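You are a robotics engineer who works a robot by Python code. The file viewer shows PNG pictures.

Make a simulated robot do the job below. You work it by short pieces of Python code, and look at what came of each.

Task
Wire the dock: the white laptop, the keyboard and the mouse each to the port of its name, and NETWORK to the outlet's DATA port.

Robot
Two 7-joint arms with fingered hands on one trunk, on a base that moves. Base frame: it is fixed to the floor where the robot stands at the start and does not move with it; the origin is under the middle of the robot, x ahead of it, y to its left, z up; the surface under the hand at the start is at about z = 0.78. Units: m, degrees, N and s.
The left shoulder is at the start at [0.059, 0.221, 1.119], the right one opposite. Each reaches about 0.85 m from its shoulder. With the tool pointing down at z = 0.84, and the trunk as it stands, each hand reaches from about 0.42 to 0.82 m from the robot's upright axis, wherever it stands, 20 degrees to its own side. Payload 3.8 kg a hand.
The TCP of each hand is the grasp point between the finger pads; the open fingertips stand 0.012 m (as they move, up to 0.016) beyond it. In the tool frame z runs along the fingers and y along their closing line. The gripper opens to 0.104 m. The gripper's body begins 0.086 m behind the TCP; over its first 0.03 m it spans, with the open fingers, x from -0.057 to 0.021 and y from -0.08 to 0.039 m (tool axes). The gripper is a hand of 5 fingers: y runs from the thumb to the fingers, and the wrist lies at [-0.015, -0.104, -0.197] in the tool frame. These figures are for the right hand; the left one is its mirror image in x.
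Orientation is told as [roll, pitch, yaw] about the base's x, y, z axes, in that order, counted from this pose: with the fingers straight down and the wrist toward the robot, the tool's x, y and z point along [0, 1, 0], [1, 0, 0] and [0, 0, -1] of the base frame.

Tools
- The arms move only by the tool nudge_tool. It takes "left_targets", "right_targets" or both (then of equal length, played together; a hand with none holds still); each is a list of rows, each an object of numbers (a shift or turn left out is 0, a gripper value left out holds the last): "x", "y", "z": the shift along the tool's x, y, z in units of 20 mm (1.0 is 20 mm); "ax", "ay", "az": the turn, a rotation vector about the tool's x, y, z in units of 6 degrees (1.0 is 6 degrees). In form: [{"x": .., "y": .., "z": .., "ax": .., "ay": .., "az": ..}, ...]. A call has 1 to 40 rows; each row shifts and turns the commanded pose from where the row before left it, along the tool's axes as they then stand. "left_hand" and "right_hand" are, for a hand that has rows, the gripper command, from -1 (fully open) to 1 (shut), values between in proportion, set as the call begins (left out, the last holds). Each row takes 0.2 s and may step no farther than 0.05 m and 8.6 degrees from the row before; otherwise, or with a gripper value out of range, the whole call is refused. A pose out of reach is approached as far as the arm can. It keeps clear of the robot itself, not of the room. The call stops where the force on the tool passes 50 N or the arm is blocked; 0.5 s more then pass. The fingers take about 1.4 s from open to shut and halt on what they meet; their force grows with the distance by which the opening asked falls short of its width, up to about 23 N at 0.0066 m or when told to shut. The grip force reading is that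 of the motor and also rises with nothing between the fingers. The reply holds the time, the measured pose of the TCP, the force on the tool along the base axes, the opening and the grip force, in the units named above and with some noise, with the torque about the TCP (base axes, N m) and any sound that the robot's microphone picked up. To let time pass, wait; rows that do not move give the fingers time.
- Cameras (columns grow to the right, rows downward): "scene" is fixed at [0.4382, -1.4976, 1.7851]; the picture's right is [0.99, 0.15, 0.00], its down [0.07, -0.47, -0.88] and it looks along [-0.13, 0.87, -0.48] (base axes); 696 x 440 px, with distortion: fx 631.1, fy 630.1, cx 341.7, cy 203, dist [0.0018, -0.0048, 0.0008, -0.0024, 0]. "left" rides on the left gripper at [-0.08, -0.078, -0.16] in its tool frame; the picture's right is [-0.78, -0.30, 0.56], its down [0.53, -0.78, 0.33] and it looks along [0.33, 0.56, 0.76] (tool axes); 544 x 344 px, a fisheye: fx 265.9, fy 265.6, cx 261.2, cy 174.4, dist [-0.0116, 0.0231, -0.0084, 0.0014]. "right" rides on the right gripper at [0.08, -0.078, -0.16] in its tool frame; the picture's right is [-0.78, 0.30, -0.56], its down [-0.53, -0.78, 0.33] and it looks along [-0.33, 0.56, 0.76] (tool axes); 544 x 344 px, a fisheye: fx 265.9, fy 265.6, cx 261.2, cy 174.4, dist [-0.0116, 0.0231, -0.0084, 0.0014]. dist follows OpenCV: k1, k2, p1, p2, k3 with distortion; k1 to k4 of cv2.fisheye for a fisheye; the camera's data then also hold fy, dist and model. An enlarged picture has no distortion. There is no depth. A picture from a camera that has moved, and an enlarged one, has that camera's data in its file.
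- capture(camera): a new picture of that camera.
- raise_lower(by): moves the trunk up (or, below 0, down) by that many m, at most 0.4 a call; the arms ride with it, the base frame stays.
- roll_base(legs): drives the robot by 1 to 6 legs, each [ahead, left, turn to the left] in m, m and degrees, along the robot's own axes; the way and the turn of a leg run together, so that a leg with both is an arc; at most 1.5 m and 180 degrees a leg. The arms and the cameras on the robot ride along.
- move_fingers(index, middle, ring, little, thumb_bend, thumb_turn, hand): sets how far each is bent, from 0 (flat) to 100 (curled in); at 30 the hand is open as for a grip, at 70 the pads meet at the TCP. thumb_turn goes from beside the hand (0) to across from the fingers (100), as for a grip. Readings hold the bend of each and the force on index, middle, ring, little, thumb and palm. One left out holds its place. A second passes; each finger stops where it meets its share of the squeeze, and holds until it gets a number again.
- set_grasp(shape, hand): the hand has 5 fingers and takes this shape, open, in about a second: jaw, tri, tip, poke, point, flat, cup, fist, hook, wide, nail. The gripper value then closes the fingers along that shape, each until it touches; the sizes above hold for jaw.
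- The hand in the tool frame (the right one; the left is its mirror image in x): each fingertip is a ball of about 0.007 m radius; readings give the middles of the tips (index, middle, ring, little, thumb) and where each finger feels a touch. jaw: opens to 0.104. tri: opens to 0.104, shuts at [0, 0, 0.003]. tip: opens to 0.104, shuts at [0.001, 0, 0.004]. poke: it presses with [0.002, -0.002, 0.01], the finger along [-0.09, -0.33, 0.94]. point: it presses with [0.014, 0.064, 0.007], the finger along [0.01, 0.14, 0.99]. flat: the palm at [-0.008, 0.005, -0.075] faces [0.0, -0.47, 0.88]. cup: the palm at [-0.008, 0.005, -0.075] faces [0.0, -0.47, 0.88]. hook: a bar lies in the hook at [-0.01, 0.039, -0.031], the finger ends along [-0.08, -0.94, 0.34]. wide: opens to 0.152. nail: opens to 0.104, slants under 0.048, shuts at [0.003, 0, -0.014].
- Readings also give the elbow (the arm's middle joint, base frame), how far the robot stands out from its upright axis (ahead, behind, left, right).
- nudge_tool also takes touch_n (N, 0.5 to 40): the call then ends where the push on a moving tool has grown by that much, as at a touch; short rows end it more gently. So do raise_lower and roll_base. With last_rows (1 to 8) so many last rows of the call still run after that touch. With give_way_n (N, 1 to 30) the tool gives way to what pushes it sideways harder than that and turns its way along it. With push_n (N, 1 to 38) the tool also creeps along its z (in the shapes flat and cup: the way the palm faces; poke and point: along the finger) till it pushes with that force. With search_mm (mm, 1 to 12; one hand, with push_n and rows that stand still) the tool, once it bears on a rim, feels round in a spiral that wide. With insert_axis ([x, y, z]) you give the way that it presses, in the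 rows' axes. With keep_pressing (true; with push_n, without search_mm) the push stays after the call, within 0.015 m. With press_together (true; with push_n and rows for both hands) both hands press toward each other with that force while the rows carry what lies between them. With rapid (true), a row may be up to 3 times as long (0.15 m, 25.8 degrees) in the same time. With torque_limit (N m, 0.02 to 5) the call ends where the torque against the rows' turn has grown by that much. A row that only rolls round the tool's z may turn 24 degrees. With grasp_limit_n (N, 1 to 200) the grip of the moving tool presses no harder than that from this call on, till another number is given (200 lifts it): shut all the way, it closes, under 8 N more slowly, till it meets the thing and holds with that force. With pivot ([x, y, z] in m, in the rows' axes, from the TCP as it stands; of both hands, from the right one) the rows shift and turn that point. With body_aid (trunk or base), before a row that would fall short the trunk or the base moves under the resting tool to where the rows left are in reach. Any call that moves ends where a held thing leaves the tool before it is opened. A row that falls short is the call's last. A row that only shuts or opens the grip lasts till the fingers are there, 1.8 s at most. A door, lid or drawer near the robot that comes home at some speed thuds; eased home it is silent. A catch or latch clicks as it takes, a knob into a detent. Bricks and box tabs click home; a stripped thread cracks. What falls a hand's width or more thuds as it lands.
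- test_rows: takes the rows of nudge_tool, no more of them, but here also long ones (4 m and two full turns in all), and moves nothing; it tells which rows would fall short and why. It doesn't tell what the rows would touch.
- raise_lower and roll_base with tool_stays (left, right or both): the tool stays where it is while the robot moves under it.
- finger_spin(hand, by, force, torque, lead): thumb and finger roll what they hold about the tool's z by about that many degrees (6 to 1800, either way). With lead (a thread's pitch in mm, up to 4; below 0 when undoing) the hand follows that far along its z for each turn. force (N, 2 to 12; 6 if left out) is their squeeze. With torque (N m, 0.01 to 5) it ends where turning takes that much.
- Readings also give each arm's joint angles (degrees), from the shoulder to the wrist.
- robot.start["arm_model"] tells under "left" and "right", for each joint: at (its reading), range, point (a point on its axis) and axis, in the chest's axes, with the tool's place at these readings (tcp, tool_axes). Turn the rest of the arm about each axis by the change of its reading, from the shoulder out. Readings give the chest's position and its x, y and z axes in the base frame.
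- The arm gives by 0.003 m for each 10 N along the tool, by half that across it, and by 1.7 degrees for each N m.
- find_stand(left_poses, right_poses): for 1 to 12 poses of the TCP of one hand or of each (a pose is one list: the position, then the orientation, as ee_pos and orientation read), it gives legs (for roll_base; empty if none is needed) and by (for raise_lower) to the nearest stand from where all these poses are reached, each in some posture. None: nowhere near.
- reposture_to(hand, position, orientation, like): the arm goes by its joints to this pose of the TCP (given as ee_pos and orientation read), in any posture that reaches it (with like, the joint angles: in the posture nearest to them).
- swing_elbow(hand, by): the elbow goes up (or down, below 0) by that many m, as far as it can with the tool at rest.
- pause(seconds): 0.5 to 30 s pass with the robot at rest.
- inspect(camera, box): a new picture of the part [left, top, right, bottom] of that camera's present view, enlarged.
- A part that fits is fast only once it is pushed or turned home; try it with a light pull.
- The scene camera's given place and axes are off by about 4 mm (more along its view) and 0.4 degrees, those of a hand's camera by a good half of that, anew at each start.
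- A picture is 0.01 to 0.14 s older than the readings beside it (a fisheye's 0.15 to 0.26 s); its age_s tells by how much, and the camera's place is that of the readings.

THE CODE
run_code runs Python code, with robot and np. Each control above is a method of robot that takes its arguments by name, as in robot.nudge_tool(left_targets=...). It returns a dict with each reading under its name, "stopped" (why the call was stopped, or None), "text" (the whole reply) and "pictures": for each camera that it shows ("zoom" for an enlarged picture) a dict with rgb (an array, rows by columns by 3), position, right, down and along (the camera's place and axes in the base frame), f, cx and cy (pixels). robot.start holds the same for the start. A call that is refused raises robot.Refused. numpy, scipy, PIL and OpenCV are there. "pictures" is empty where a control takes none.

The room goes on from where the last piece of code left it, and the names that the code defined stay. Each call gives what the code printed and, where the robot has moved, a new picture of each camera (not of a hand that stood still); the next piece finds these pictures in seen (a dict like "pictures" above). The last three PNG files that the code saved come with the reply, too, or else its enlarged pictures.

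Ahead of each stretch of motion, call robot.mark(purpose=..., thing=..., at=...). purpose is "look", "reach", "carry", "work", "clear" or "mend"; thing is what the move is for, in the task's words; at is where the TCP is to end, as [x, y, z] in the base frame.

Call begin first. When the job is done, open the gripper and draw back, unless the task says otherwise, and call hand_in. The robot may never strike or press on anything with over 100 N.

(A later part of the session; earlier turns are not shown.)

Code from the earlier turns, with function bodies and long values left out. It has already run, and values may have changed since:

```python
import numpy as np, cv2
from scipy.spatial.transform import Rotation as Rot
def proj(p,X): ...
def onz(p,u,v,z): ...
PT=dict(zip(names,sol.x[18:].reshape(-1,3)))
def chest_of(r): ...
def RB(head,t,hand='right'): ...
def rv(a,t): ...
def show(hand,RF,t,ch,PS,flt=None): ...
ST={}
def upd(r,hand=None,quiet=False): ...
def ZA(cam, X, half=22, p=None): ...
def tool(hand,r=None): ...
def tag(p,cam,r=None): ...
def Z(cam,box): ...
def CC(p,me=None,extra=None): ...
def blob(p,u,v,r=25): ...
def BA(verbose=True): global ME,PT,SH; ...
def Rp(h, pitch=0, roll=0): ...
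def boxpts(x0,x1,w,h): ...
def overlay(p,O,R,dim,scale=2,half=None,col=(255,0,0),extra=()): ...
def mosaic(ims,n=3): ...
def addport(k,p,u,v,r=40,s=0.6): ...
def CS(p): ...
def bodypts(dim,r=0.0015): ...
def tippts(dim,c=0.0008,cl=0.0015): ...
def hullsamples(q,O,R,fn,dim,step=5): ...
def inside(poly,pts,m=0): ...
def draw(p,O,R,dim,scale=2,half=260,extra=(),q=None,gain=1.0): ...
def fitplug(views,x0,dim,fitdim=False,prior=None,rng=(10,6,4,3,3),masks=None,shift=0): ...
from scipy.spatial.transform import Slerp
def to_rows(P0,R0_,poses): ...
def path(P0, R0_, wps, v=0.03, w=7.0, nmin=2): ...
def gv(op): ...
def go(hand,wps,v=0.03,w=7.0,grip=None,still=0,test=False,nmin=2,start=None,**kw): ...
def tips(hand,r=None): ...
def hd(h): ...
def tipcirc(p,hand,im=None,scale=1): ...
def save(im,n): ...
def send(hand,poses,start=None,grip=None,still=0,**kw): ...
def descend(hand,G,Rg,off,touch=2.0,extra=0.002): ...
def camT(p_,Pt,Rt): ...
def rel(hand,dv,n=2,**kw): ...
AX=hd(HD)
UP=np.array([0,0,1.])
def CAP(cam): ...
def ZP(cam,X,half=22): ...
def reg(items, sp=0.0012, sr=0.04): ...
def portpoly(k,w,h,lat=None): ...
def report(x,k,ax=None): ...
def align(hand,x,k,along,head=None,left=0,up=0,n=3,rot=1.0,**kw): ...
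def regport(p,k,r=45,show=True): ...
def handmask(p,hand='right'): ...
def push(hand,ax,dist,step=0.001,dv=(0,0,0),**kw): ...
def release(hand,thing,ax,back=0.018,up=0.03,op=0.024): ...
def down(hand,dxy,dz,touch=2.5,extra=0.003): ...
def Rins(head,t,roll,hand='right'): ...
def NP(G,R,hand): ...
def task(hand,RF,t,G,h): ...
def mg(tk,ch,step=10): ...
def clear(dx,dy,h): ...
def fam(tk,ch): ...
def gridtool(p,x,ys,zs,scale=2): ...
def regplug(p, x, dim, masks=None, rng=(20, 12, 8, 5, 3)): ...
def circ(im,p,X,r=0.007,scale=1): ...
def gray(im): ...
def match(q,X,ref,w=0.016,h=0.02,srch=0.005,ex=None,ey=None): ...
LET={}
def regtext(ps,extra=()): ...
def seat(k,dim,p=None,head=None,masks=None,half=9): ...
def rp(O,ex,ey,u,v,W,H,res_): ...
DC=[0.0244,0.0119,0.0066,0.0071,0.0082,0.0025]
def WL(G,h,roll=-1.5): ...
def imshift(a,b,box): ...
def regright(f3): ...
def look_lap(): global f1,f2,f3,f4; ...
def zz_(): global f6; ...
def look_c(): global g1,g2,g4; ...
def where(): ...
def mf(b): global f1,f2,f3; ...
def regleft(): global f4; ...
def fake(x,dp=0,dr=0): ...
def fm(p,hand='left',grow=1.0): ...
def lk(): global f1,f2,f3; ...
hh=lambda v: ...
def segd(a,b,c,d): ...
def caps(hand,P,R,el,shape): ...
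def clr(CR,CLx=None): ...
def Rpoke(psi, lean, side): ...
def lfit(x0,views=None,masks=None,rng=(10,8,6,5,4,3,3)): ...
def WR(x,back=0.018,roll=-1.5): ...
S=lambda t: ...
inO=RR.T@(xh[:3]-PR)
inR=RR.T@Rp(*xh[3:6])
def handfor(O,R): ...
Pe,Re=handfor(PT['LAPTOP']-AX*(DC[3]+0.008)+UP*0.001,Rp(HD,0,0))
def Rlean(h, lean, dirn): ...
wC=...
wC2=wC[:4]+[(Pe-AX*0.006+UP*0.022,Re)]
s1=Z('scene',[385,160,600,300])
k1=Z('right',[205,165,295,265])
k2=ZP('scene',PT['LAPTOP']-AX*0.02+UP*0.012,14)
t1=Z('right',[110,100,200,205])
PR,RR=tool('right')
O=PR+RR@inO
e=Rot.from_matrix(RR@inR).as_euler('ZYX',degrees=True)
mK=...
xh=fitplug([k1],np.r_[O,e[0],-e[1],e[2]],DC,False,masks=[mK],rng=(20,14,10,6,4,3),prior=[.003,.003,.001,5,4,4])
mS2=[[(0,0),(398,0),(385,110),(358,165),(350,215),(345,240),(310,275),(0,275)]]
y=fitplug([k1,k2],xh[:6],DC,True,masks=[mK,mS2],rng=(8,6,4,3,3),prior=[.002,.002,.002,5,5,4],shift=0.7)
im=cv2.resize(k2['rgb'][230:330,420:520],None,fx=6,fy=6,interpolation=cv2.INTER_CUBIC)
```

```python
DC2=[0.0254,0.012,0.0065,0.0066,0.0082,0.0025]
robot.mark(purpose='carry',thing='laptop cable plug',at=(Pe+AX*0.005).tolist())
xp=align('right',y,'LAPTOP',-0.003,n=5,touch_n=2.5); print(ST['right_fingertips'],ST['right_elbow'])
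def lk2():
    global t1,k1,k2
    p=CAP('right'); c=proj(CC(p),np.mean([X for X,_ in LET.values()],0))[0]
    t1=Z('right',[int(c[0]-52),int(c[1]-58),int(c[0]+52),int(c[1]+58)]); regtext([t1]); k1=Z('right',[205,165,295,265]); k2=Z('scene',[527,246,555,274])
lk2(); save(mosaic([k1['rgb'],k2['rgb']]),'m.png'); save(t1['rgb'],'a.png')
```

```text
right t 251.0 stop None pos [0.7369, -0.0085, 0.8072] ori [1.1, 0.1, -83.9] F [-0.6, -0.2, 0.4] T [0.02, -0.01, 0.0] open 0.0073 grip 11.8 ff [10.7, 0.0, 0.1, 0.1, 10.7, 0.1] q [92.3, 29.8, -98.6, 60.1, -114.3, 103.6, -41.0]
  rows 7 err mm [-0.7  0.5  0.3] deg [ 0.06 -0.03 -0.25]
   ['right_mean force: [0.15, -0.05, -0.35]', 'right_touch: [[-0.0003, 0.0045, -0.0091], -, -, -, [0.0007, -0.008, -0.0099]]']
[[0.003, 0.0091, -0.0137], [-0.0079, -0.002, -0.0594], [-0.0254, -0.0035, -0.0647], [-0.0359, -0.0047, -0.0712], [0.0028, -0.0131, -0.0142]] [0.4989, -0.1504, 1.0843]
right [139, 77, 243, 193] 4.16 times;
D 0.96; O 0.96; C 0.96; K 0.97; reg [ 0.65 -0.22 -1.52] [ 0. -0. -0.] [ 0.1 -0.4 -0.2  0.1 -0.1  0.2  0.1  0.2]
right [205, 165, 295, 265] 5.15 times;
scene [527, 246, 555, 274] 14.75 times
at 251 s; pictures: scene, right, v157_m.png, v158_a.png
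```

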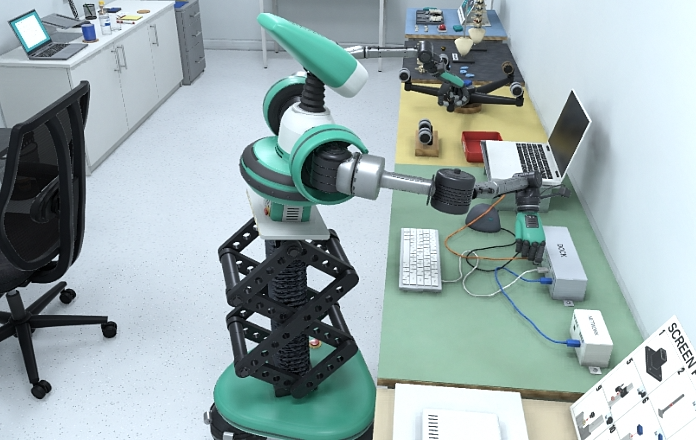

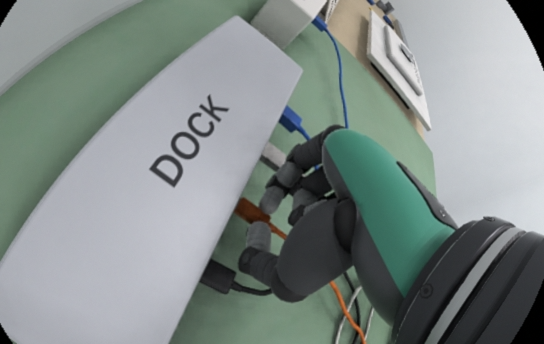

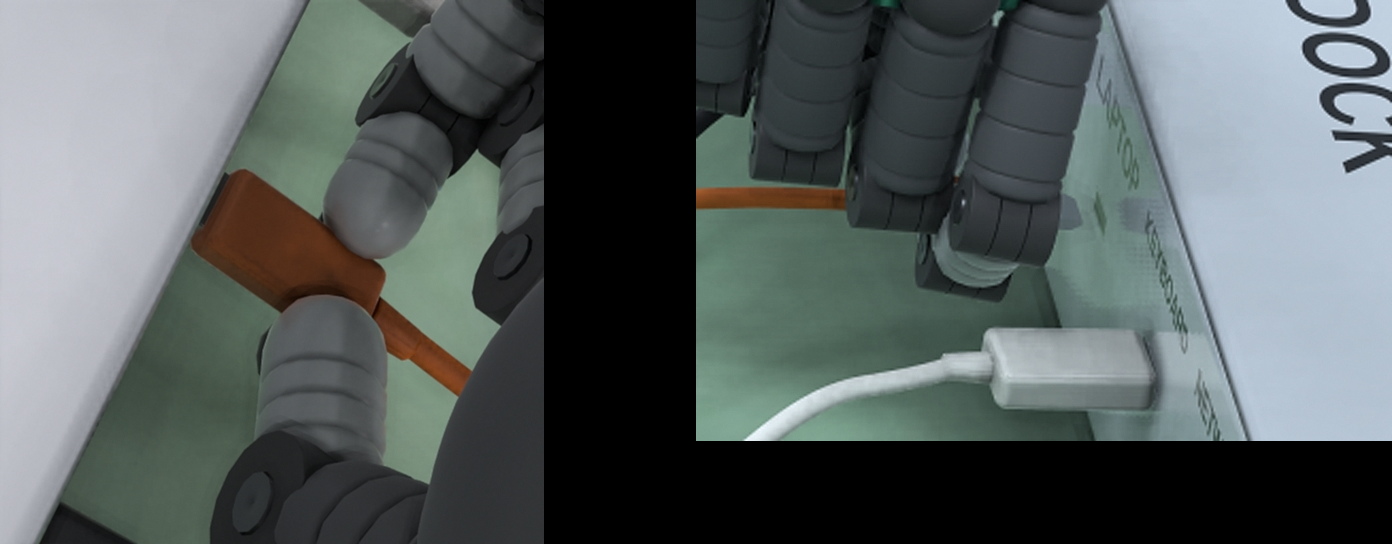

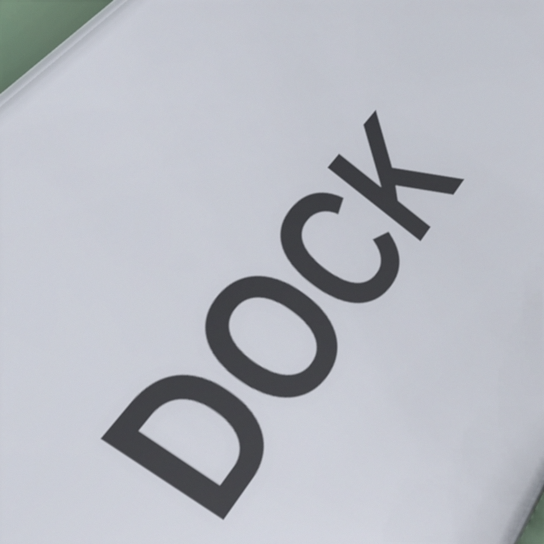

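```python
mK2=mK+[[(0,0),(306,0),(190,238),(40,544),(0,544)]]
mS2=[[(0,0),(402,0),(378,140),(364,190),(364,232),(355,265),(310,300),(0,300)]]
def dfit(x0):
    y=fitplug([k1,k2],x0[:6],DC2,False,masks=[mK2,mS2],rng=(8,6,4,3,3),prior=[.002,.002,.002,3,2,2],shift=0.5); report(y,'LAPTOP')
    im=k2['rgb'][170:260,340:430].astype(float); im=np.clip((im-im.min())/(im.max()-im.min())*255,0,255).astype(np.uint8); im=cv2.resize(im,None,fx=7,fy=7,interpolation=cv2.INTER_CUBIC); im0=im.copy()
    T=lambda uv:((uv-[340,170]+0.5)*7).astype(np.int32)
    cv2.polylines(im,[T(proj(CS(k2),portpoly('LAPTOP',0.00955,0.00355)))],True,(255,255,0),1)
    _,hp=hullsamples(CS(k2),y[:3],Rp(*y[3:6]),tippts,DC2); cv2.polylines(im,[T(hp)],True,(255,0,0),1)
    save(mosaic([draw(k1,y[:3],Rp(*y[3:6]),DC2,2,315,gain=1.3),im,im0]),'n.png'); return y
y=dfit(xp)
```

```text
fit [ 0.7594 -0.0062  0.8165] [ 2.   0.1 -0.3] [25.4 12.   6.5  6.6  8.2  2.5] med px 0.04 n 80 shift [[-0.0, -0.0], [-0.1, -0.0]]
tip rel port: along -3.6 left 0.2 up -0.3 | heading -0.4 pitch 0.1 roll -0.3
at 251 s; pictures: v159_n.png
```

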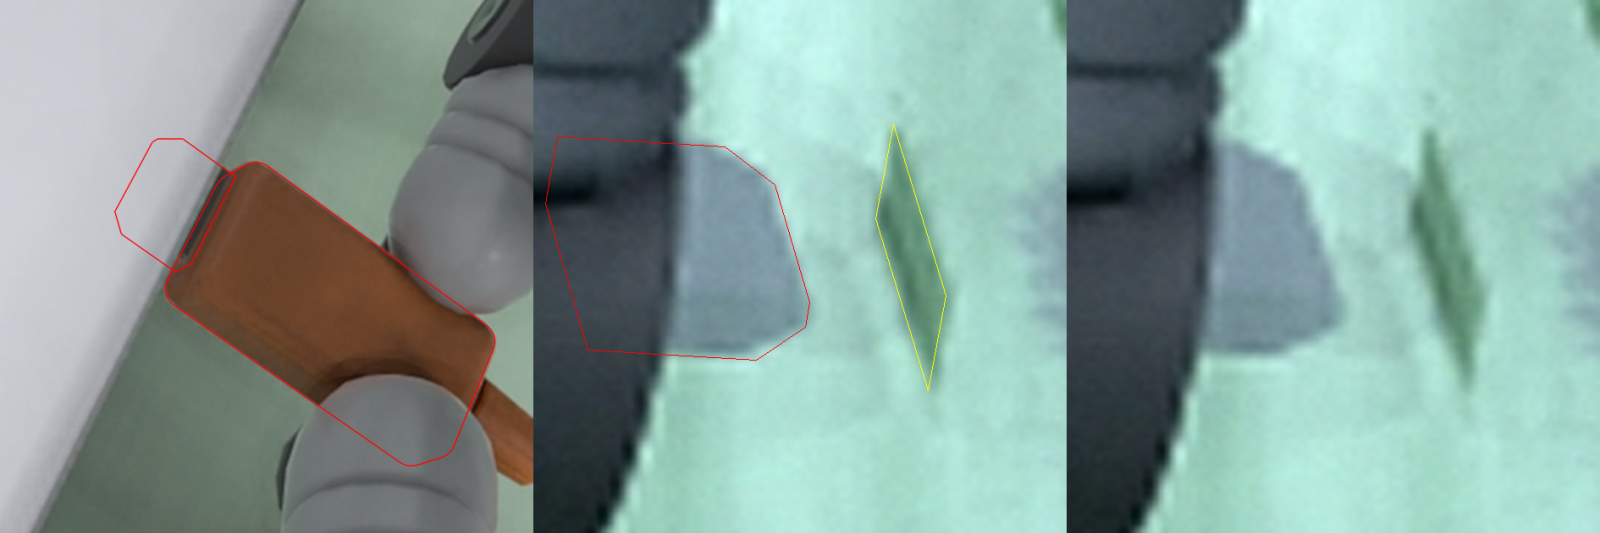

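```python
Pin0=tool('right')[0].copy(); LD=np.cross(UP,AX)
robot.mark(purpose='work',thing='laptop cable plug',at=(Pin0+AX*0.0102).tolist())
r=push('right',AX,0.0098,0.0007,dv=-LD*0.0002-UP*0.0001,touch_n=4.5)
lk2(); xq=y.copy(); xq[:3]+=AX*0.0065
mK2=mK+[[(0,0),(335,0),(215,245),(65,544),(0,544)]]
save(mosaic([k1['rgb'],k2['rgb']]),'m.png')
```

```text
right t 254.0 stop stopped in row 12 (right hand): the force on the tool changed by as much as was asked; the commanded pose now lies on the row's line, as far along as the tool got pos [0.7441, -0.0097, 0.809] ori [1.2, 0.1, -83.9] F [-1.3, -0.6, -0.1] T [0.02, -0.03, 0.01] open 0.0072 grip 12.0 ff [9.5, 0.1, 0.0, 0.0, 9.1, 0.0] q [92.2, 28.8, -98.7, 57.7, -114.5, 103.0, -42.3]
  rows 14 err mm [-2.6 -1.4  1.9] deg [ 0.01 -0.1  -0.  ]
   ["stopped in row 12 (right hand): the force on the tool changed by as much as was asked; the commanded pose now lies on the row's line, as far along as the tool got", 'right_touch: [[0.0019, 0.0051, -0.0108], -, -, -, [-0.0005, -0.0073, -0.0113]]']
  moved 7.1 tips [0.0037, 0.0092, -0.014] [0.0027, -0.013, -0.0153]
right [149, 86, 253, 202] 4.25 times;
D 0.97; O 0.97; C 0.97; K 0.97; reg [-0.89  0.68 -0.82] [ 0.  0. -0.] [ 0.1 -0.  -0.   0.1 -0.1  0.  -0.  -0. ]
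right [205, 165, 295, 265] 5.15 times;
scene [527, 246, 555, 274] 14.75 times
at 254 s; pictures: scene, right, v160_m.png
```

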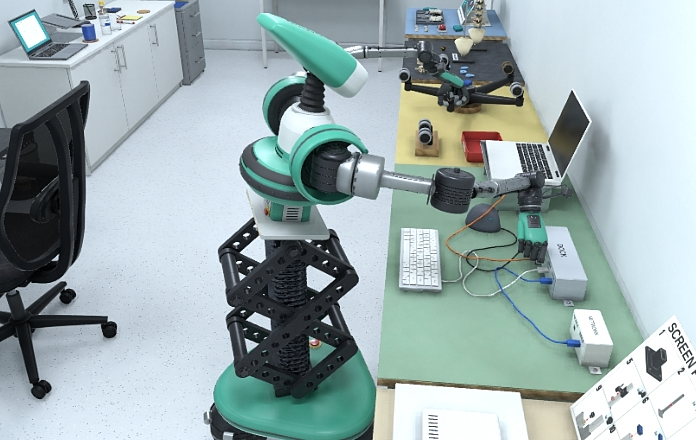

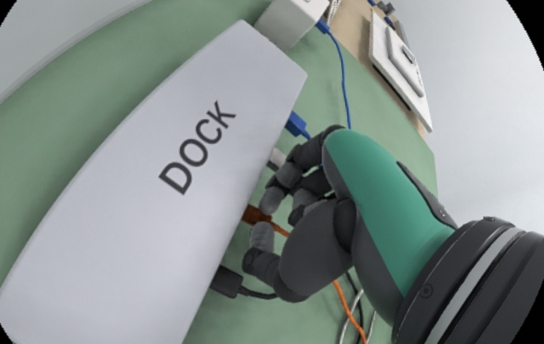

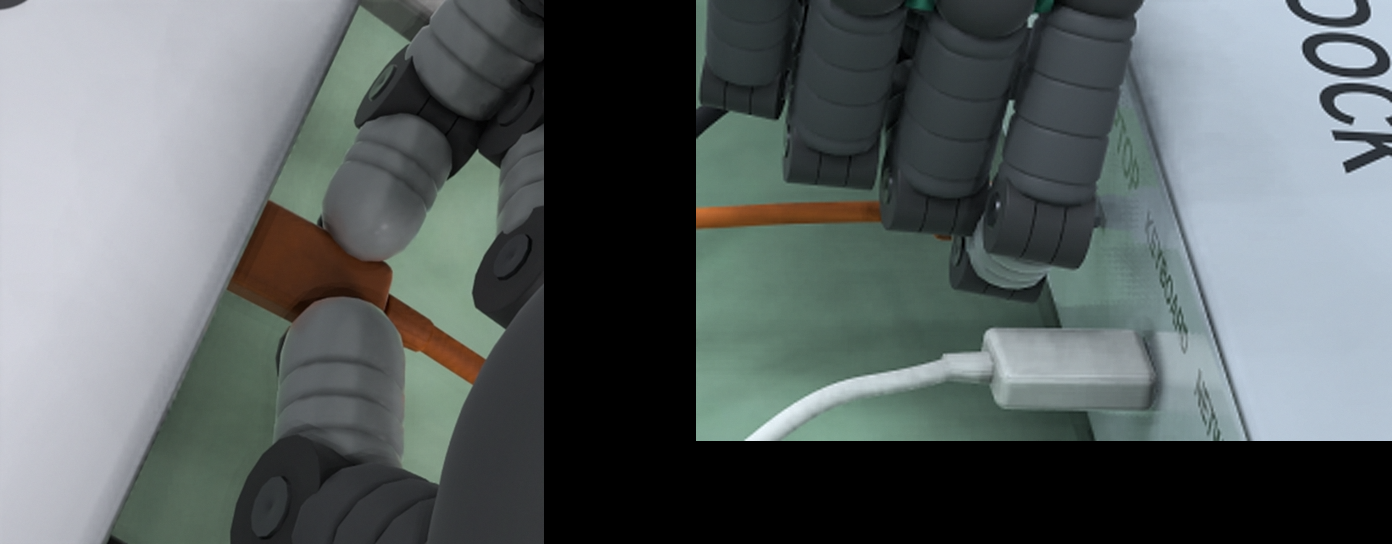

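```python
mK2=[[(275,350),(298,308),(345,294),(385,308),(408,350),(408,544),(270,544)],[(316,210),(345,110),(455,120),(430,215),(392,260),(345,252)],[(0,0),(362,0),(232,288),(110,544),(0,544)]]
mS2=[[(0,0),(440,0),(412,140),(400,190),(400,232),(390,270),(345,305),(250,300),(250,232),(0,232)]]
outs=[]
for h0,p0 in ((9,0),(6,5),(10,-4)):
    tip=PT['LAPTOP']+AX*0.0015; x0=np.r_[tip-Rp(h0,p0,0)@[0.0066,0,0],h0,p0,0]
    yy=fitplug([k1],x0,DC2,False,masks=[mK2],rng=(16,12,8,6,4,3,3),prior=[.002,.0004,.0004,4,4,2]); report(yy,'LAPTOP'); outs.append(yy)
yy=outs[0]
im=k2['rgb'][150:310,170:430].astype(float); im=(255*np.clip((im-20)/150,0,1)**0.8).astype(np.uint8); im=cv2.resize(im,None,fx=4,fy=4,interpolation=cv2.INTER_CUBIC)
T=lambda uv:((uv-[170,150]+0.5)*4).astype(np.int32)
cv2.polylines(im,[T(proj(CS(k2),portpoly('LAPTOP',0.00955,0.00355)))],True,(255,255,0),1)
for fn in (tippts,bodypts):
    _,hp=hullsamples(CS(k2),yy[:3],Rp(*yy[3:6]),fn,DC2); cv2.polylines(im,[T(hp)],True,(255,0,0),1)
cv2.polylines(im,[T(proj(CS(k2),np.array([yy[:3]+Rp(*yy[3:6])@[-s,0,0] for s in (0.025,0.05)])))],False,(0,255,255),1)
save(im,'m.png'); save(draw(k1,yy[:3],Rp(*yy[3:6]),DC2,2,400,gain=1.4),'n.png')
```

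```text
fit [ 0.7636 -0.004   0.8167] [9.7 0.2 0.1] [25.4 12.   6.5  6.6  8.2  2.5] med px 0.05 n 43 shift [[-0.0, 0.0]]
tip rel port: along 0.6 left 3.1 up -0.1 | heading 7.3 pitch 0.2 roll 0.1
fit [ 0.7629 -0.0043  0.8163] [10.6  2.2 -0.1] [25.4 12.   6.5  6.6  8.2  2.5] med px 0.1 n 44 shift [[-0.0, 0.0]]
tip rel port: along -0.2 left 2.9 up -0.4 | heading 8.2 pitch 2.2 roll -0.1
fit [ 0.759  -0.0046  0.8171] [ 8.3 -1.7  0.2] [25.4 12.   6.5  6.6  8.2  2.5] med px 0.27 n 42 shift [[-0.0, 0.0]]
tip rel port: along -4.0 left 2.5 up -0.0 | heading 5.9 pitch -1.7 roll 0.2
at 254 s; pictures: v161_m.png, v162_n.png
```

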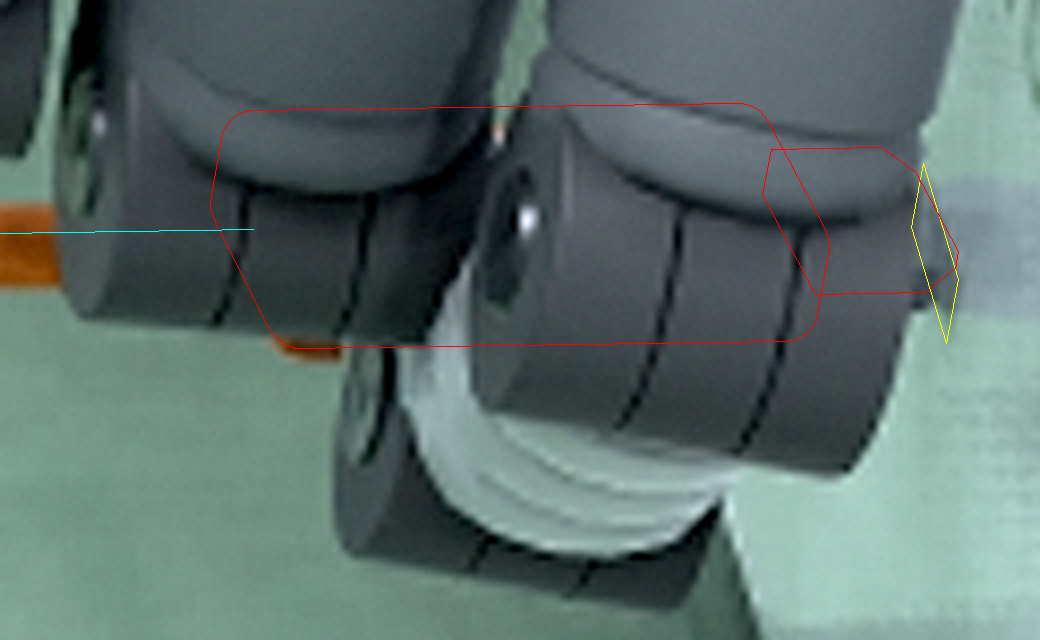

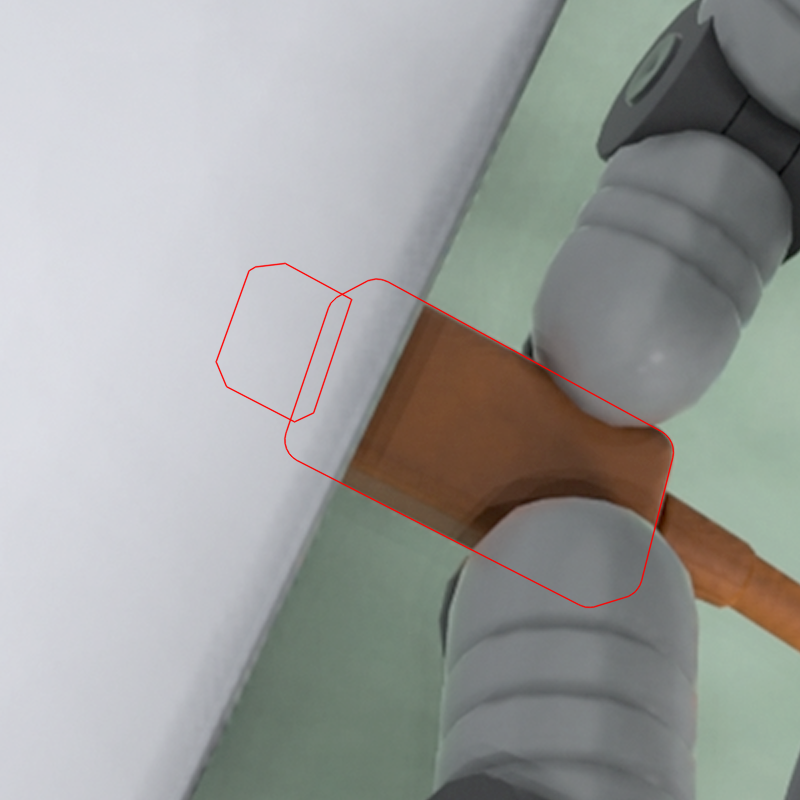

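```python
yy=outs[0].copy(); yy[:3]+=0.0007*np.array([-0.33,-0.56,-0.76])
robot.mark(purpose='mend',thing='laptop cable plug',at=(tool('right')[0]-AX*0.003).tolist())
xp=align('right',yy,'LAPTOP',-0.002,n=4,rot=0.85); print(ST['right_fingertips'])
lk2(); save(mosaic([k1['rgb'],k2['rgb']]),'m.png')
```

```text
right t 255.3 stop None pos [0.7416, -0.0067, 0.8088] ori [0.9, 0.1, -90.1] F [0.3, 0.2, 0.2] T [0.01, 0.0, -0.01] open 0.0063 grip 11.6 ff [9.4, 0.0, 0.1, 0.0, 10.4, 0.1] q [91.7, 26.5, -97.6, 53.0, -112.7, 105.3, -39.2]
  rows 6 err mm [ 0.3  3.  -1. ] deg [ 0.11  0.11 -0.02]
   ['right_mean force: [0.27, -0.2, -0.42]', 'right_touch: [[0.0023, 0.0042, -0.0105], -, -, -, [0.0013, -0.0083, -0.0086]]']
[[0.0038, 0.0077, -0.015], [-0.0079, -0.002, -0.0594], [-0.0254, -0.0035, -0.0647], [-0.0359, -0.0047, -0.0712], [0.0035, -0.0137, -0.0149]]
right [139, 91, 243, 207] 4.22 times;
D 0.91; O 0.97; C 0.97; K 0.97; reg [ 0.17  0.46 -0.21] [ 0.   -0.    0.01] [ 0.4  0.3 -0.1 -0.3 -0.2 -0.1 -0.2  0. ]
right [205, 165, 295, 265] 5.15 times;
scene [527, 246, 555, 274] 14.75 times
at 255 s; pictures: scene, right, v163_m.png
```

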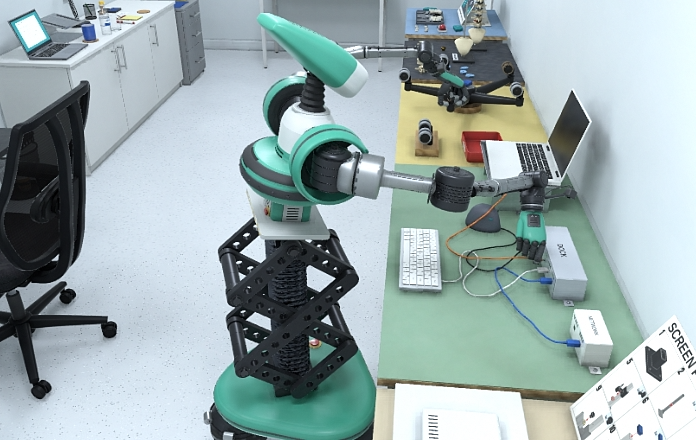

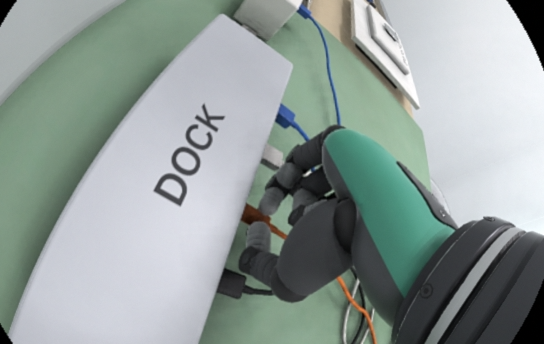

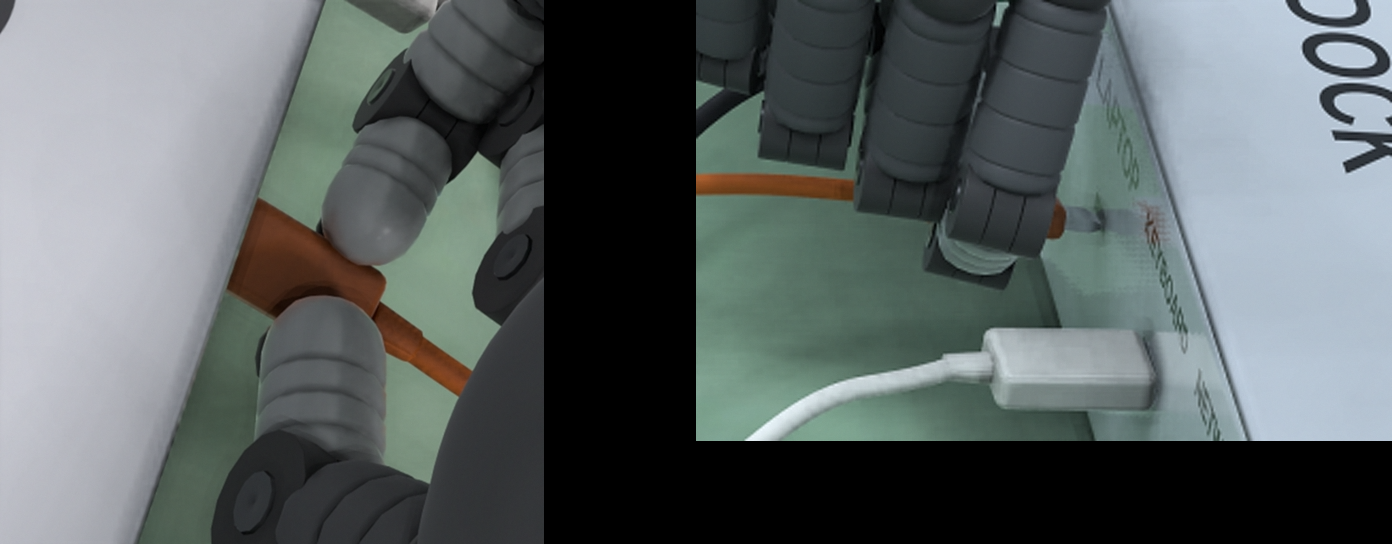

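```python
mK2=[[(255,345),(280,305),(325,292),(365,305),(388,350),(388,544),(250,544)],[(316,210),(345,110),(455,120),(430,220),(390,266),(345,256)],[(0,0),(328,0),(230,288),(140,544),(0,544)]]
mS2=[[(0,0),(412,0),(380,140),(360,190),(356,236),(345,262),(310,292),(0,292)]]
def dfit(x0,pr=[.002,.002,.002,3,3,2],rng=(10,8,6,4,3,3)):
    y=fitplug([k1,k2],x0[:6],DC2,False,masks=[mK2,mS2],rng=rng,prior=pr,shift=0.5); report(y,'LAPTOP')
    im=k2['rgb'][170:260,340:430].astype(float); im=np.clip((im-im.min())/(im.max()-im.min())*255,0,255).astype(np.uint8); im=cv2.resize(im,None,fx=7,fy=7,interpolation=cv2.INTER_CUBIC); im0=im.copy()
    T=lambda uv:((uv-[340,170]+0.5)*7).astype(np.int32)
    cv2.polylines(im,[T(proj(CS(k2),portpoly('LAPTOP',0.00955,0.00355)))],True,(255,255,0),1)
    for fn in (tippts,bodypts):
        _,hp=hullsamples(CS(k2),y[:3],Rp(*y[3:6]),fn,DC2); cv2.polylines(im,[T(hp)],True,(255,0,0),1)
    save(mosaic([draw(k1,y[:3],Rp(*y[3:6]),DC2,2,315,gain=1.3),im,im0]),'n.png'); return y
x0=xp.copy(); x0[:3]+=AX*0.0015; x0[3]=-1
y=dfit(x0)
```

```text
fit [ 0.7628 -0.0061  0.8155] [ -1.5  -3.1 -18.8] [25.4 12.   6.5  6.6  8.2  2.5] med px 0.4 n 72 shift [[0.1, 0.1], [0.1, 0.0]]
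tip rel port: along -0.2 left -0.3 up -1.7 | heading -3.9 pitch -3.1 roll -18.8
at 255 s; pictures: v164_n.png
```

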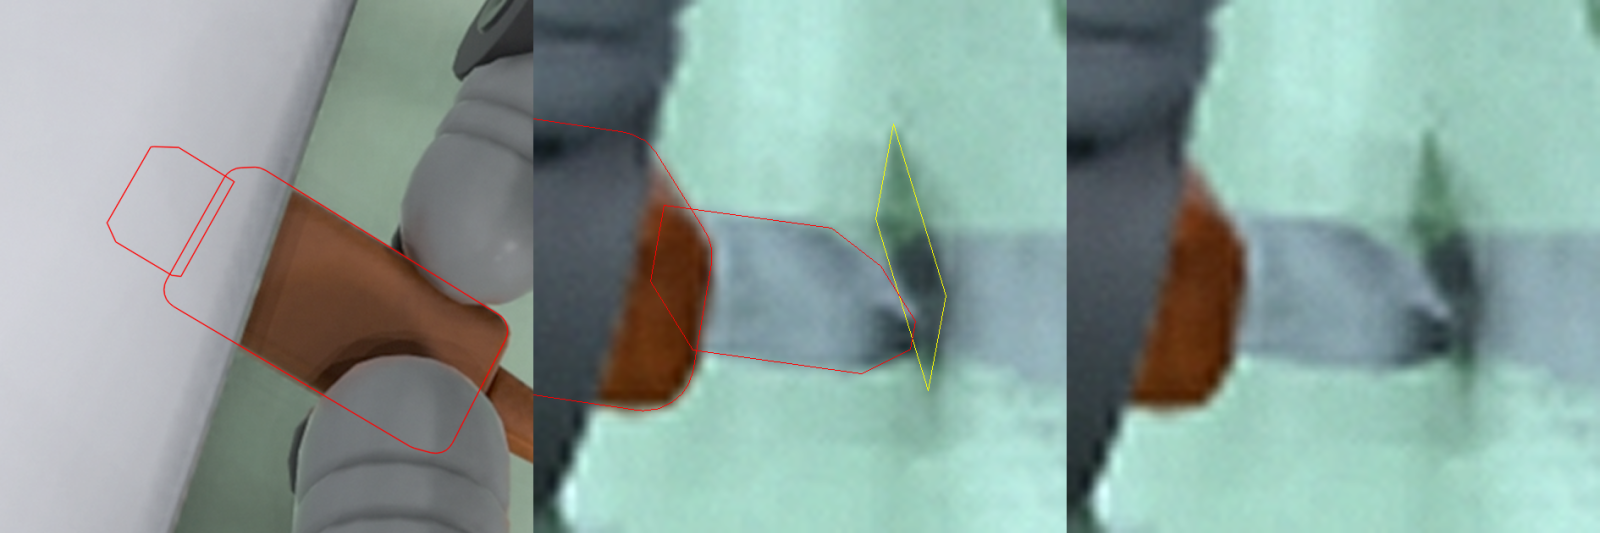

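```python
c1=Z('scene',[462,232,522,268]); g=cv2.GaussianBlur(cv2.cvtColor(np.ascontiguousarray(c1['rgb']),cv2.COLOR_RGB2GRAY),(0,0),1.5)
save(cv2.resize(c1['rgb'],None,fx=2,fy=2,interpolation=cv2.INTER_CUBIC),'a.png')
PR,RR=tool('right'); inO=RR.T@(y[:3]-PR); inR=RR.T@Rp(*y[3:6]); print((inO*1000).round(1),inR.round(3))
```

```text
scene [462, 232, 522, 268] 11.57 times
[21.3 -0.7 -6.4] [[ 0.997  0.001  0.073]
 [ 0.025 -0.946 -0.323]
 [ 0.069  0.324 -0.944]]
at 255 s; pictures: v165_a.png
```

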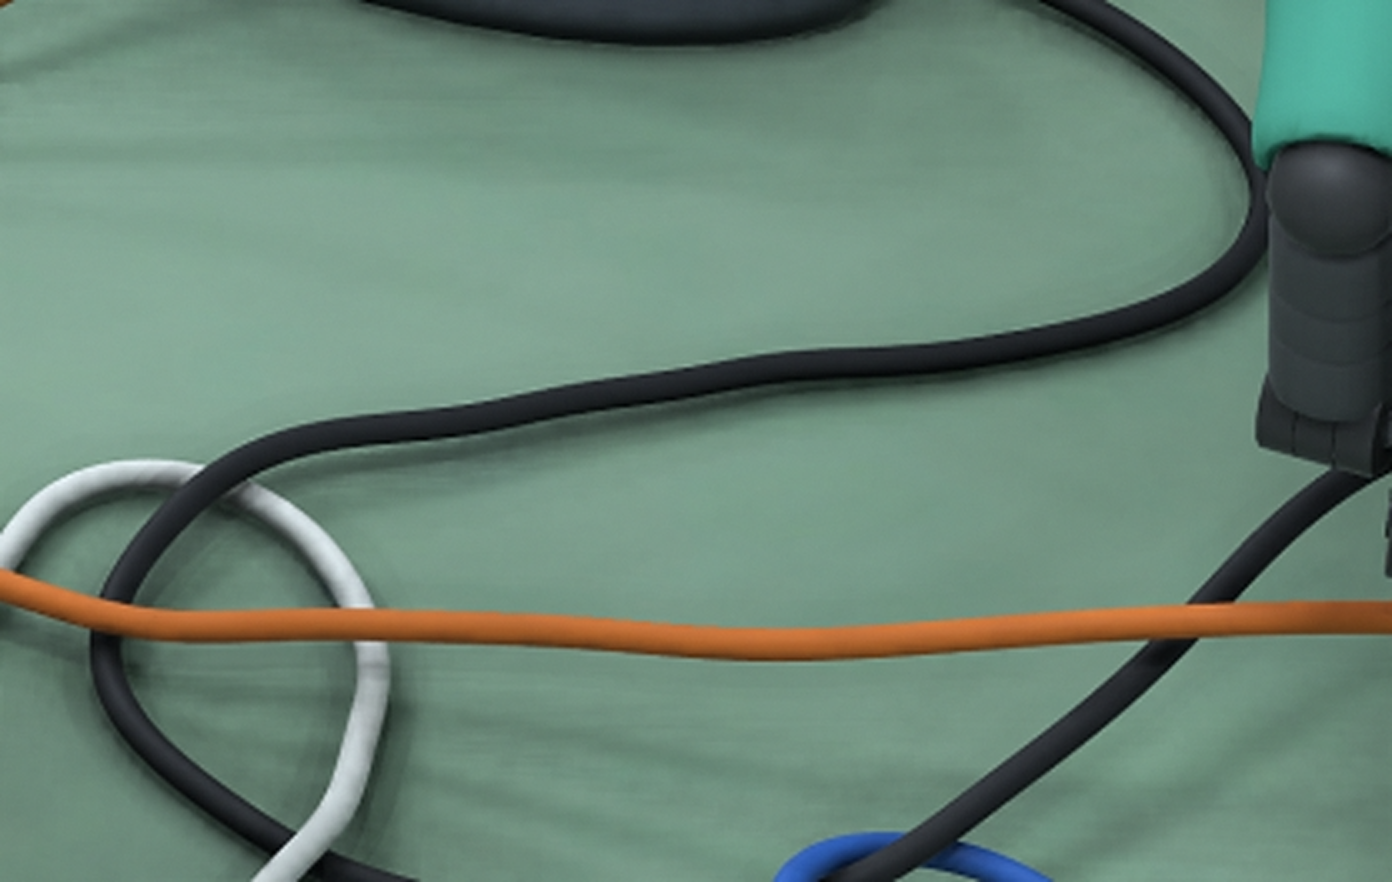

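```python
cl=[]
for u in range(380,590,15):
    col=g[120:215,u].astype(float); w=np.clip(90-col,0,None); v=120+(w*np.arange(len(w))).sum()/w.sum(); cl.append(onz(CS(c1),u,v-0.7,0.7785+0.0019))
cl=np.array(cl); print(cl[:,:2].round(4))
i0=5; seg=cl[2:10]; pf=np.polyfit(seg[:,0],seg[:,1],1); hK=np.degrees(np.arctan(pf[0])); Gk=np.array([cl[i0,0],np.polyval(pf,cl[i0,0]),0.7785+0.0038+0.0034]); print(hK,Gk)
pinR=inO+inR@[-0.018,0,0]; print(pinR)
RK=RB(hK+1,0,'right')@rv(np.array([1.,0,0]),np.radians(-1.0)); PK=Gk-RK@pinR; PKh=PK+UP*0.012
PR,RR=tool('right'); Rs_=Slerp([0,1],Rot.from_matrix([RR,RK])); S=lambda t:Rs_(t).as_matrix()
wK=[(PR-AX*0.014+UP*0.014,RR),([0.69,0.035,0.832],S(0.5)),(PKh+UP*0.012+[0.004,-0.004,0],S(0.95)),(PKh,RK)]
poses=go('right',wK,v=0.02,w=6,test=True); fam(('right',PK,RK),chest_of(ST))
for P_,R_ in poses: print(P_.round(3))
```

```text
[[0.6462 0.0945]
 [0.65   0.096 ]
 [0.6537 0.097 ]
 [0.6575 0.098 ]
 [0.6613 0.099 ]
 [0.665  0.1   ]
 [0.6688 0.1013]
 [0.6726 0.1027]
 [0.6764 0.1046]
 [0.6803 0.1062]
 [0.6841 0.1082]
 [0.688  0.1102]
 [0.6919 0.1128]
 [0.6958 0.1155]]
19.003950317891338 [0.665  0.1004 0.7857]
[ 0.0034 -0.0011 -0.0076]
11 every row is in reach
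right fingertips at the last pose, as now bent (base frame): [[0.668, 0.09, 0.805], [0.653, 0.096, 0.849], [0.636, 0.093, 0.855], [0.624, 0.09, 0.861], [0.66, 0.11, 0.805]]
    22 [ 103.   14. -125.   67.  -94.   92.  -33.] [ 0.49 -0.07  1.12]
    22 [ 103.   14. -125.   67.   86.  -92.  147.] [ 0.49 -0.07  1.12]
[ 0.737 -0.007  0.815]
[ 0.726 -0.007  0.823]
[0.714 0.    0.828]
[0.702 0.015 0.831]
[0.692 0.031 0.832]
[0.685 0.046 0.831]
[0.679 0.062 0.825]
[0.674 0.078 0.817]
[0.668 0.091 0.807]
[0.664 0.097 0.796]
[0.662 0.098 0.79 ]
at 255 s; pictures: scene
```

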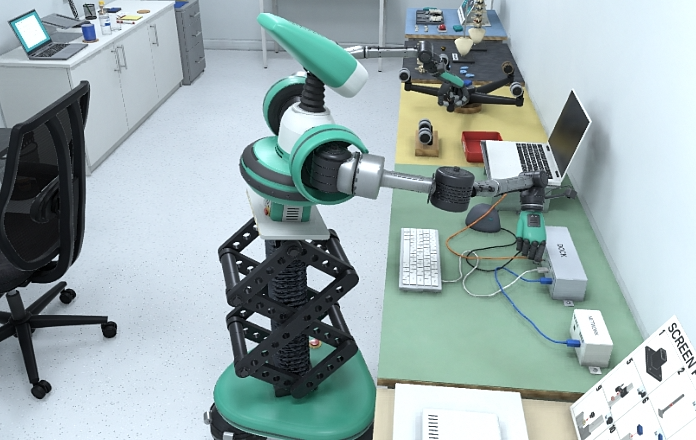

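```python
robot.mark(purpose='mend',thing='laptop cable plug',at=PK.tolist())
r=go('right',wK,v=0.02,w=6,still=2); print(ST['right_fingertips'])
k1=Z('right',[190,160,300,270]); k2=ZP('scene',Gk+UP*0.008+hd(hK)*0.008,14)
ims=[]
for p in (k1,k2):
    PR,RR=tool('right'); im=draw(p,PR+RR@inO,RR@inR,DC2,1,0); cv2.polylines(im,[proj(CC(p),cl).astype(np.int32)],False,(0,255,255),1); ims.append(im)
save(mosaic(ims),'m.png')
```

```text
right t 258.1 stop None pos [0.662, 0.0953, 0.7899] ori [-0.2, -0.9, -70.0] F [-0.7, 0.3, 0.0] T [-0.01, 0.01, -0.02] open 0.0058 grip 12.3 ff [8.7, 0.0, 0.0, 0.1, 9.6, 0.0] q [95.1, 19.8, -106.6, 69.5, -109.4, 102.8, -35.0]
  rows 13 err mm [-0.3 -2.8 -0.2] deg [ 0.03  0.22 -0.01]
   ["right joints allow a turn about the tool's z of: [50.0, -120.0]", 'right_touch: [[0.0003, 0.003, -0.0102], -, -, -, [-0.0005, -0.0071, -0.0074]]']
[[0.0037, 0.009, -0.0135], [-0.0079, -0.002, -0.0594], [-0.0254, -0.0035, -0.0647], [-0.0359, -0.0047, -0.0712], [0.0035, -0.0127, -0.0149]]
right [190, 160, 300, 270] 4.62 times;
scene [490, 228, 518, 256] 14.75 times
at 258 s; pictures: scene, right, v166_m.png
```

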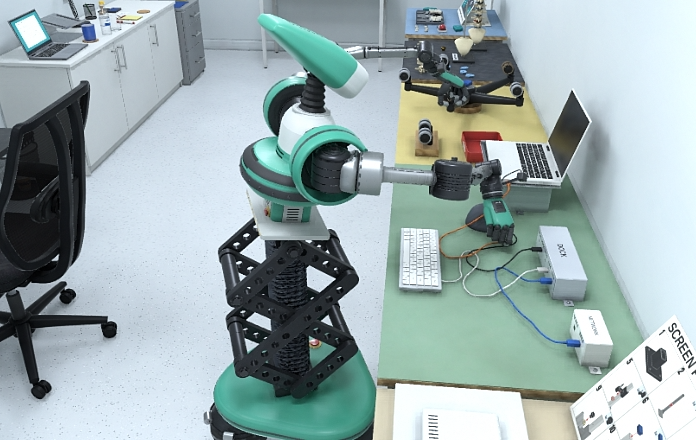

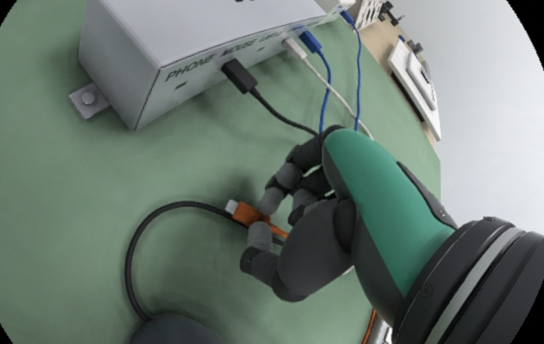

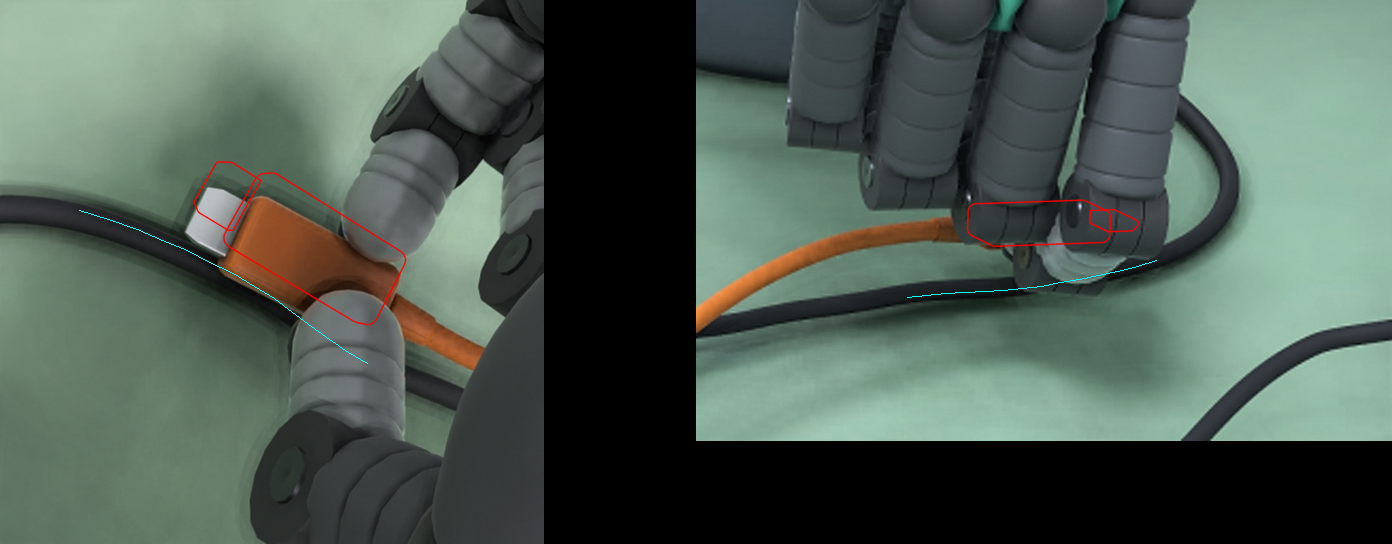

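```python
t2=Z('right',[168,38,276,98]); g=cv2.GaussianBlur(cv2.cvtColor(np.ascontiguousarray(t2['rgb']),cv2.COLOR_RGB2GRAY),(0,0),2); it=[]; im=t2['rgb'].copy()
for k in ('PHONE','LAPTOP'):
    u,v=proj(CC(t2),PT[k])[0].astype(int); cv2.circle(im,(u,v),2,(0,0,255),1); w=g[v-10:v+18,u-14:u+15]; j,i=np.unravel_index(w.argmin(),w.shape); a,b=u-14+i,v-10+j
    for _ in range(3):
        a0,b0=int(round(a)),int(round(b)); w=g[b0-12:b0+13,a0-28:a0+29].astype(float); wt=np.clip((np.median(w)+w.min())/2-w,0,None); yy_,xx=np.mgrid[-12:13,-28:29]; a=a0+(wt*xx).sum()/wt.sum(); b=b0+(wt*yy_).sum()/wt.sum()
    it.append((t2,PT[k],a,b)); cv2.circle(im,(int(a),int(b)),2,(255,0,0),1)
reg(it)
PR,RR=tool('right'); e=Rot.from_matrix(RR@inR).as_euler('ZYX',degrees=True)
mK=[[(292,335),(312,302),(348,288),(385,302),(406,345),(406,544),(285,544)],[(340,215),(370,130),(465,140),(445,225),(405,266),(365,256)]]
x0=np.r_[PR+RR@inO+hd(hK+90)*0.002,e[0],-e[1],-25]
yk=fitplug([k1],x0,DC2,False,masks=[mK],rng=(24,16,10,6,4,3),prior=[.003,.003,.0007,5,4,8]); print((RR.T@(yk[:3]-PR)*1000).round(1))
q=CS(k1); a_=hd(hK); l_=hd(hK+90)
def rel_(X): d=X-Gk; return [round(float(d@w*1000),1) for w in (a_,l_,UP)]
print('plug axis at pinch',rel_(yk[:3]+Rp(*yk[3:6])@[-0.018,0,0]),'front',rel_(yk[:3]))
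for u,v in ((80,220),(130,236),(180,260),(230,287),(275,316),(425,385),(450,396)): print('cord',rel_(onz(q,u,v,0.7804)))
for nm,(u,v) in (('index',(392,215)),('thumb',(348,345))): print(nm,rel_(onz(q,u,v,PR[2]+0.0142)))
save(mosaic([im,draw(k1,yk[:3],Rp(*yk[3:6]),DC2,2,300)]),'m.png')
```

```text
right [168, 38, 276, 98] 4.39 times;
reg [-0.08  1.45  0.9 ] [-0.01 -0.    0.01] [-0.2  0.5  0.2 -0.6]
fit [0.6798 0.1079 0.7962] [ 20.8  -5.1 -12.7] [25.4 12.   6.5  6.6  8.2  2.5] med px 0.27 n 91 shift [[0.0, 0.0]]
[21.  -5.7 -6.5]
plug axis at pinch [-1.5, 1.7, 12.2] front [16.4, 2.3, 10.5]
cord [33.4, 6.3, -5.3]
cord [25.5, 4.3, -5.3]
cord [16.8, 3.3, -5.3]
cord [7.6, 2.7, -5.3]
cord [-1.4, 2.9, -5.3]
cord [-31.6, -0.8, -5.3]
cord [-36.9, -1.5, -5.3]
index [-2.4, -9.7, 18.4]
thumb [-2.5, 12.0, 18.4]
at 258 s; pictures: v167_m.png
```

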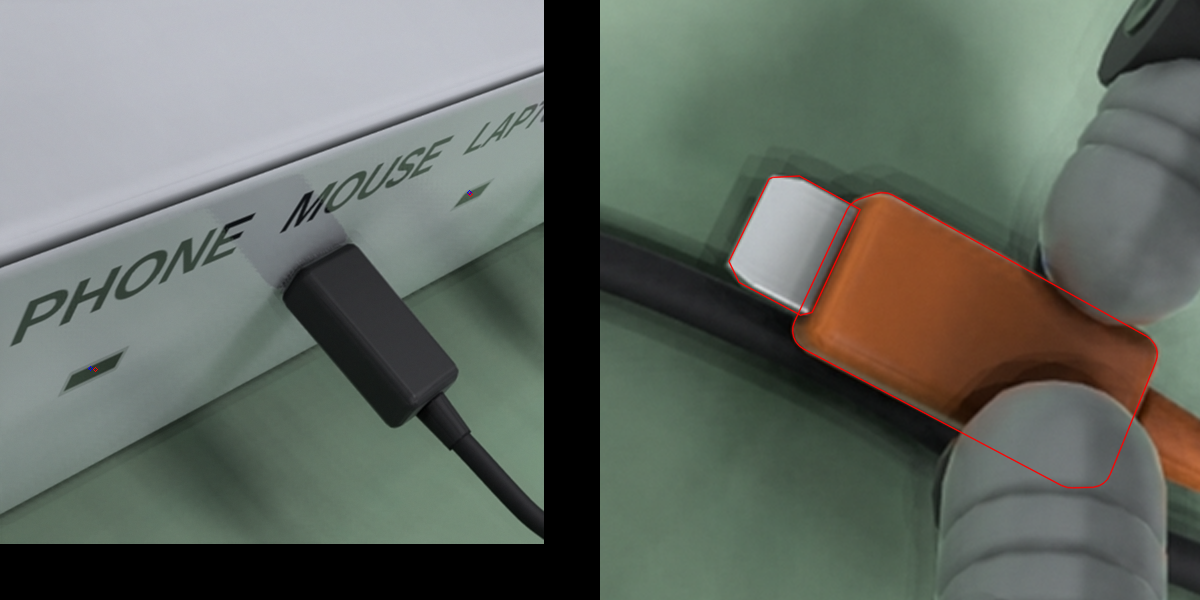

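```python
r=down('right',(l_*0.0004)[:2],0.0115,touch=2.5,extra=0.004)
k1=Z('right',[205,165,295,265]); k2=ZP('scene',Gk+hd(hK)*0.008,14); print(ST['right_fingertips'])
save(mosaic([k1['rgb'],k2['rgb']]),'m.png')
```

```text
right t 260.7 stop stopped in row 10 (right hand): the force on the tool changed by as much as was asked; the commanded pose now lies on the row's line, as far along as the tool got pos [0.6618, 0.0976, 0.7767] ori [-0.2, -0.9, -70.0] F [-0.8, 0.7, 0.7] T [0.03, -0.02, 0.0] open 0.006 grip 11.9 ff [9.1, 0.1, 0.0, 0.0, 10.1, 0.0] q [93.8, 18.9, -107.0, 67.9, -109.9, 101.5, -35.0]
  rows 11 err mm [-0.1  1.9  2.6] deg [0. 0. 0.]
   ["stopped in row 10 (right hand): the force on the tool changed by as much as was asked; the commanded pose now lies on the row's line, as far along as the tool got", 'right_touch: [[0.0021, 0.0046, -0.0119], -, -, -, [0.0034, -0.0082, -0.008]]']
right [205, 165, 295, 265] 5.15 times;
scene [490, 230, 518, 258] 14.75 times
[[0.0039, 0.0083, -0.0145], [-0.0079, -0.002, -0.0594], [-0.0254, -0.0035, -0.0647], [-0.0359, -0.0047, -0.0712], [0.0032, -0.0112, -0.0152]]
at 261 s; pictures: scene, right, v168_m.png
```

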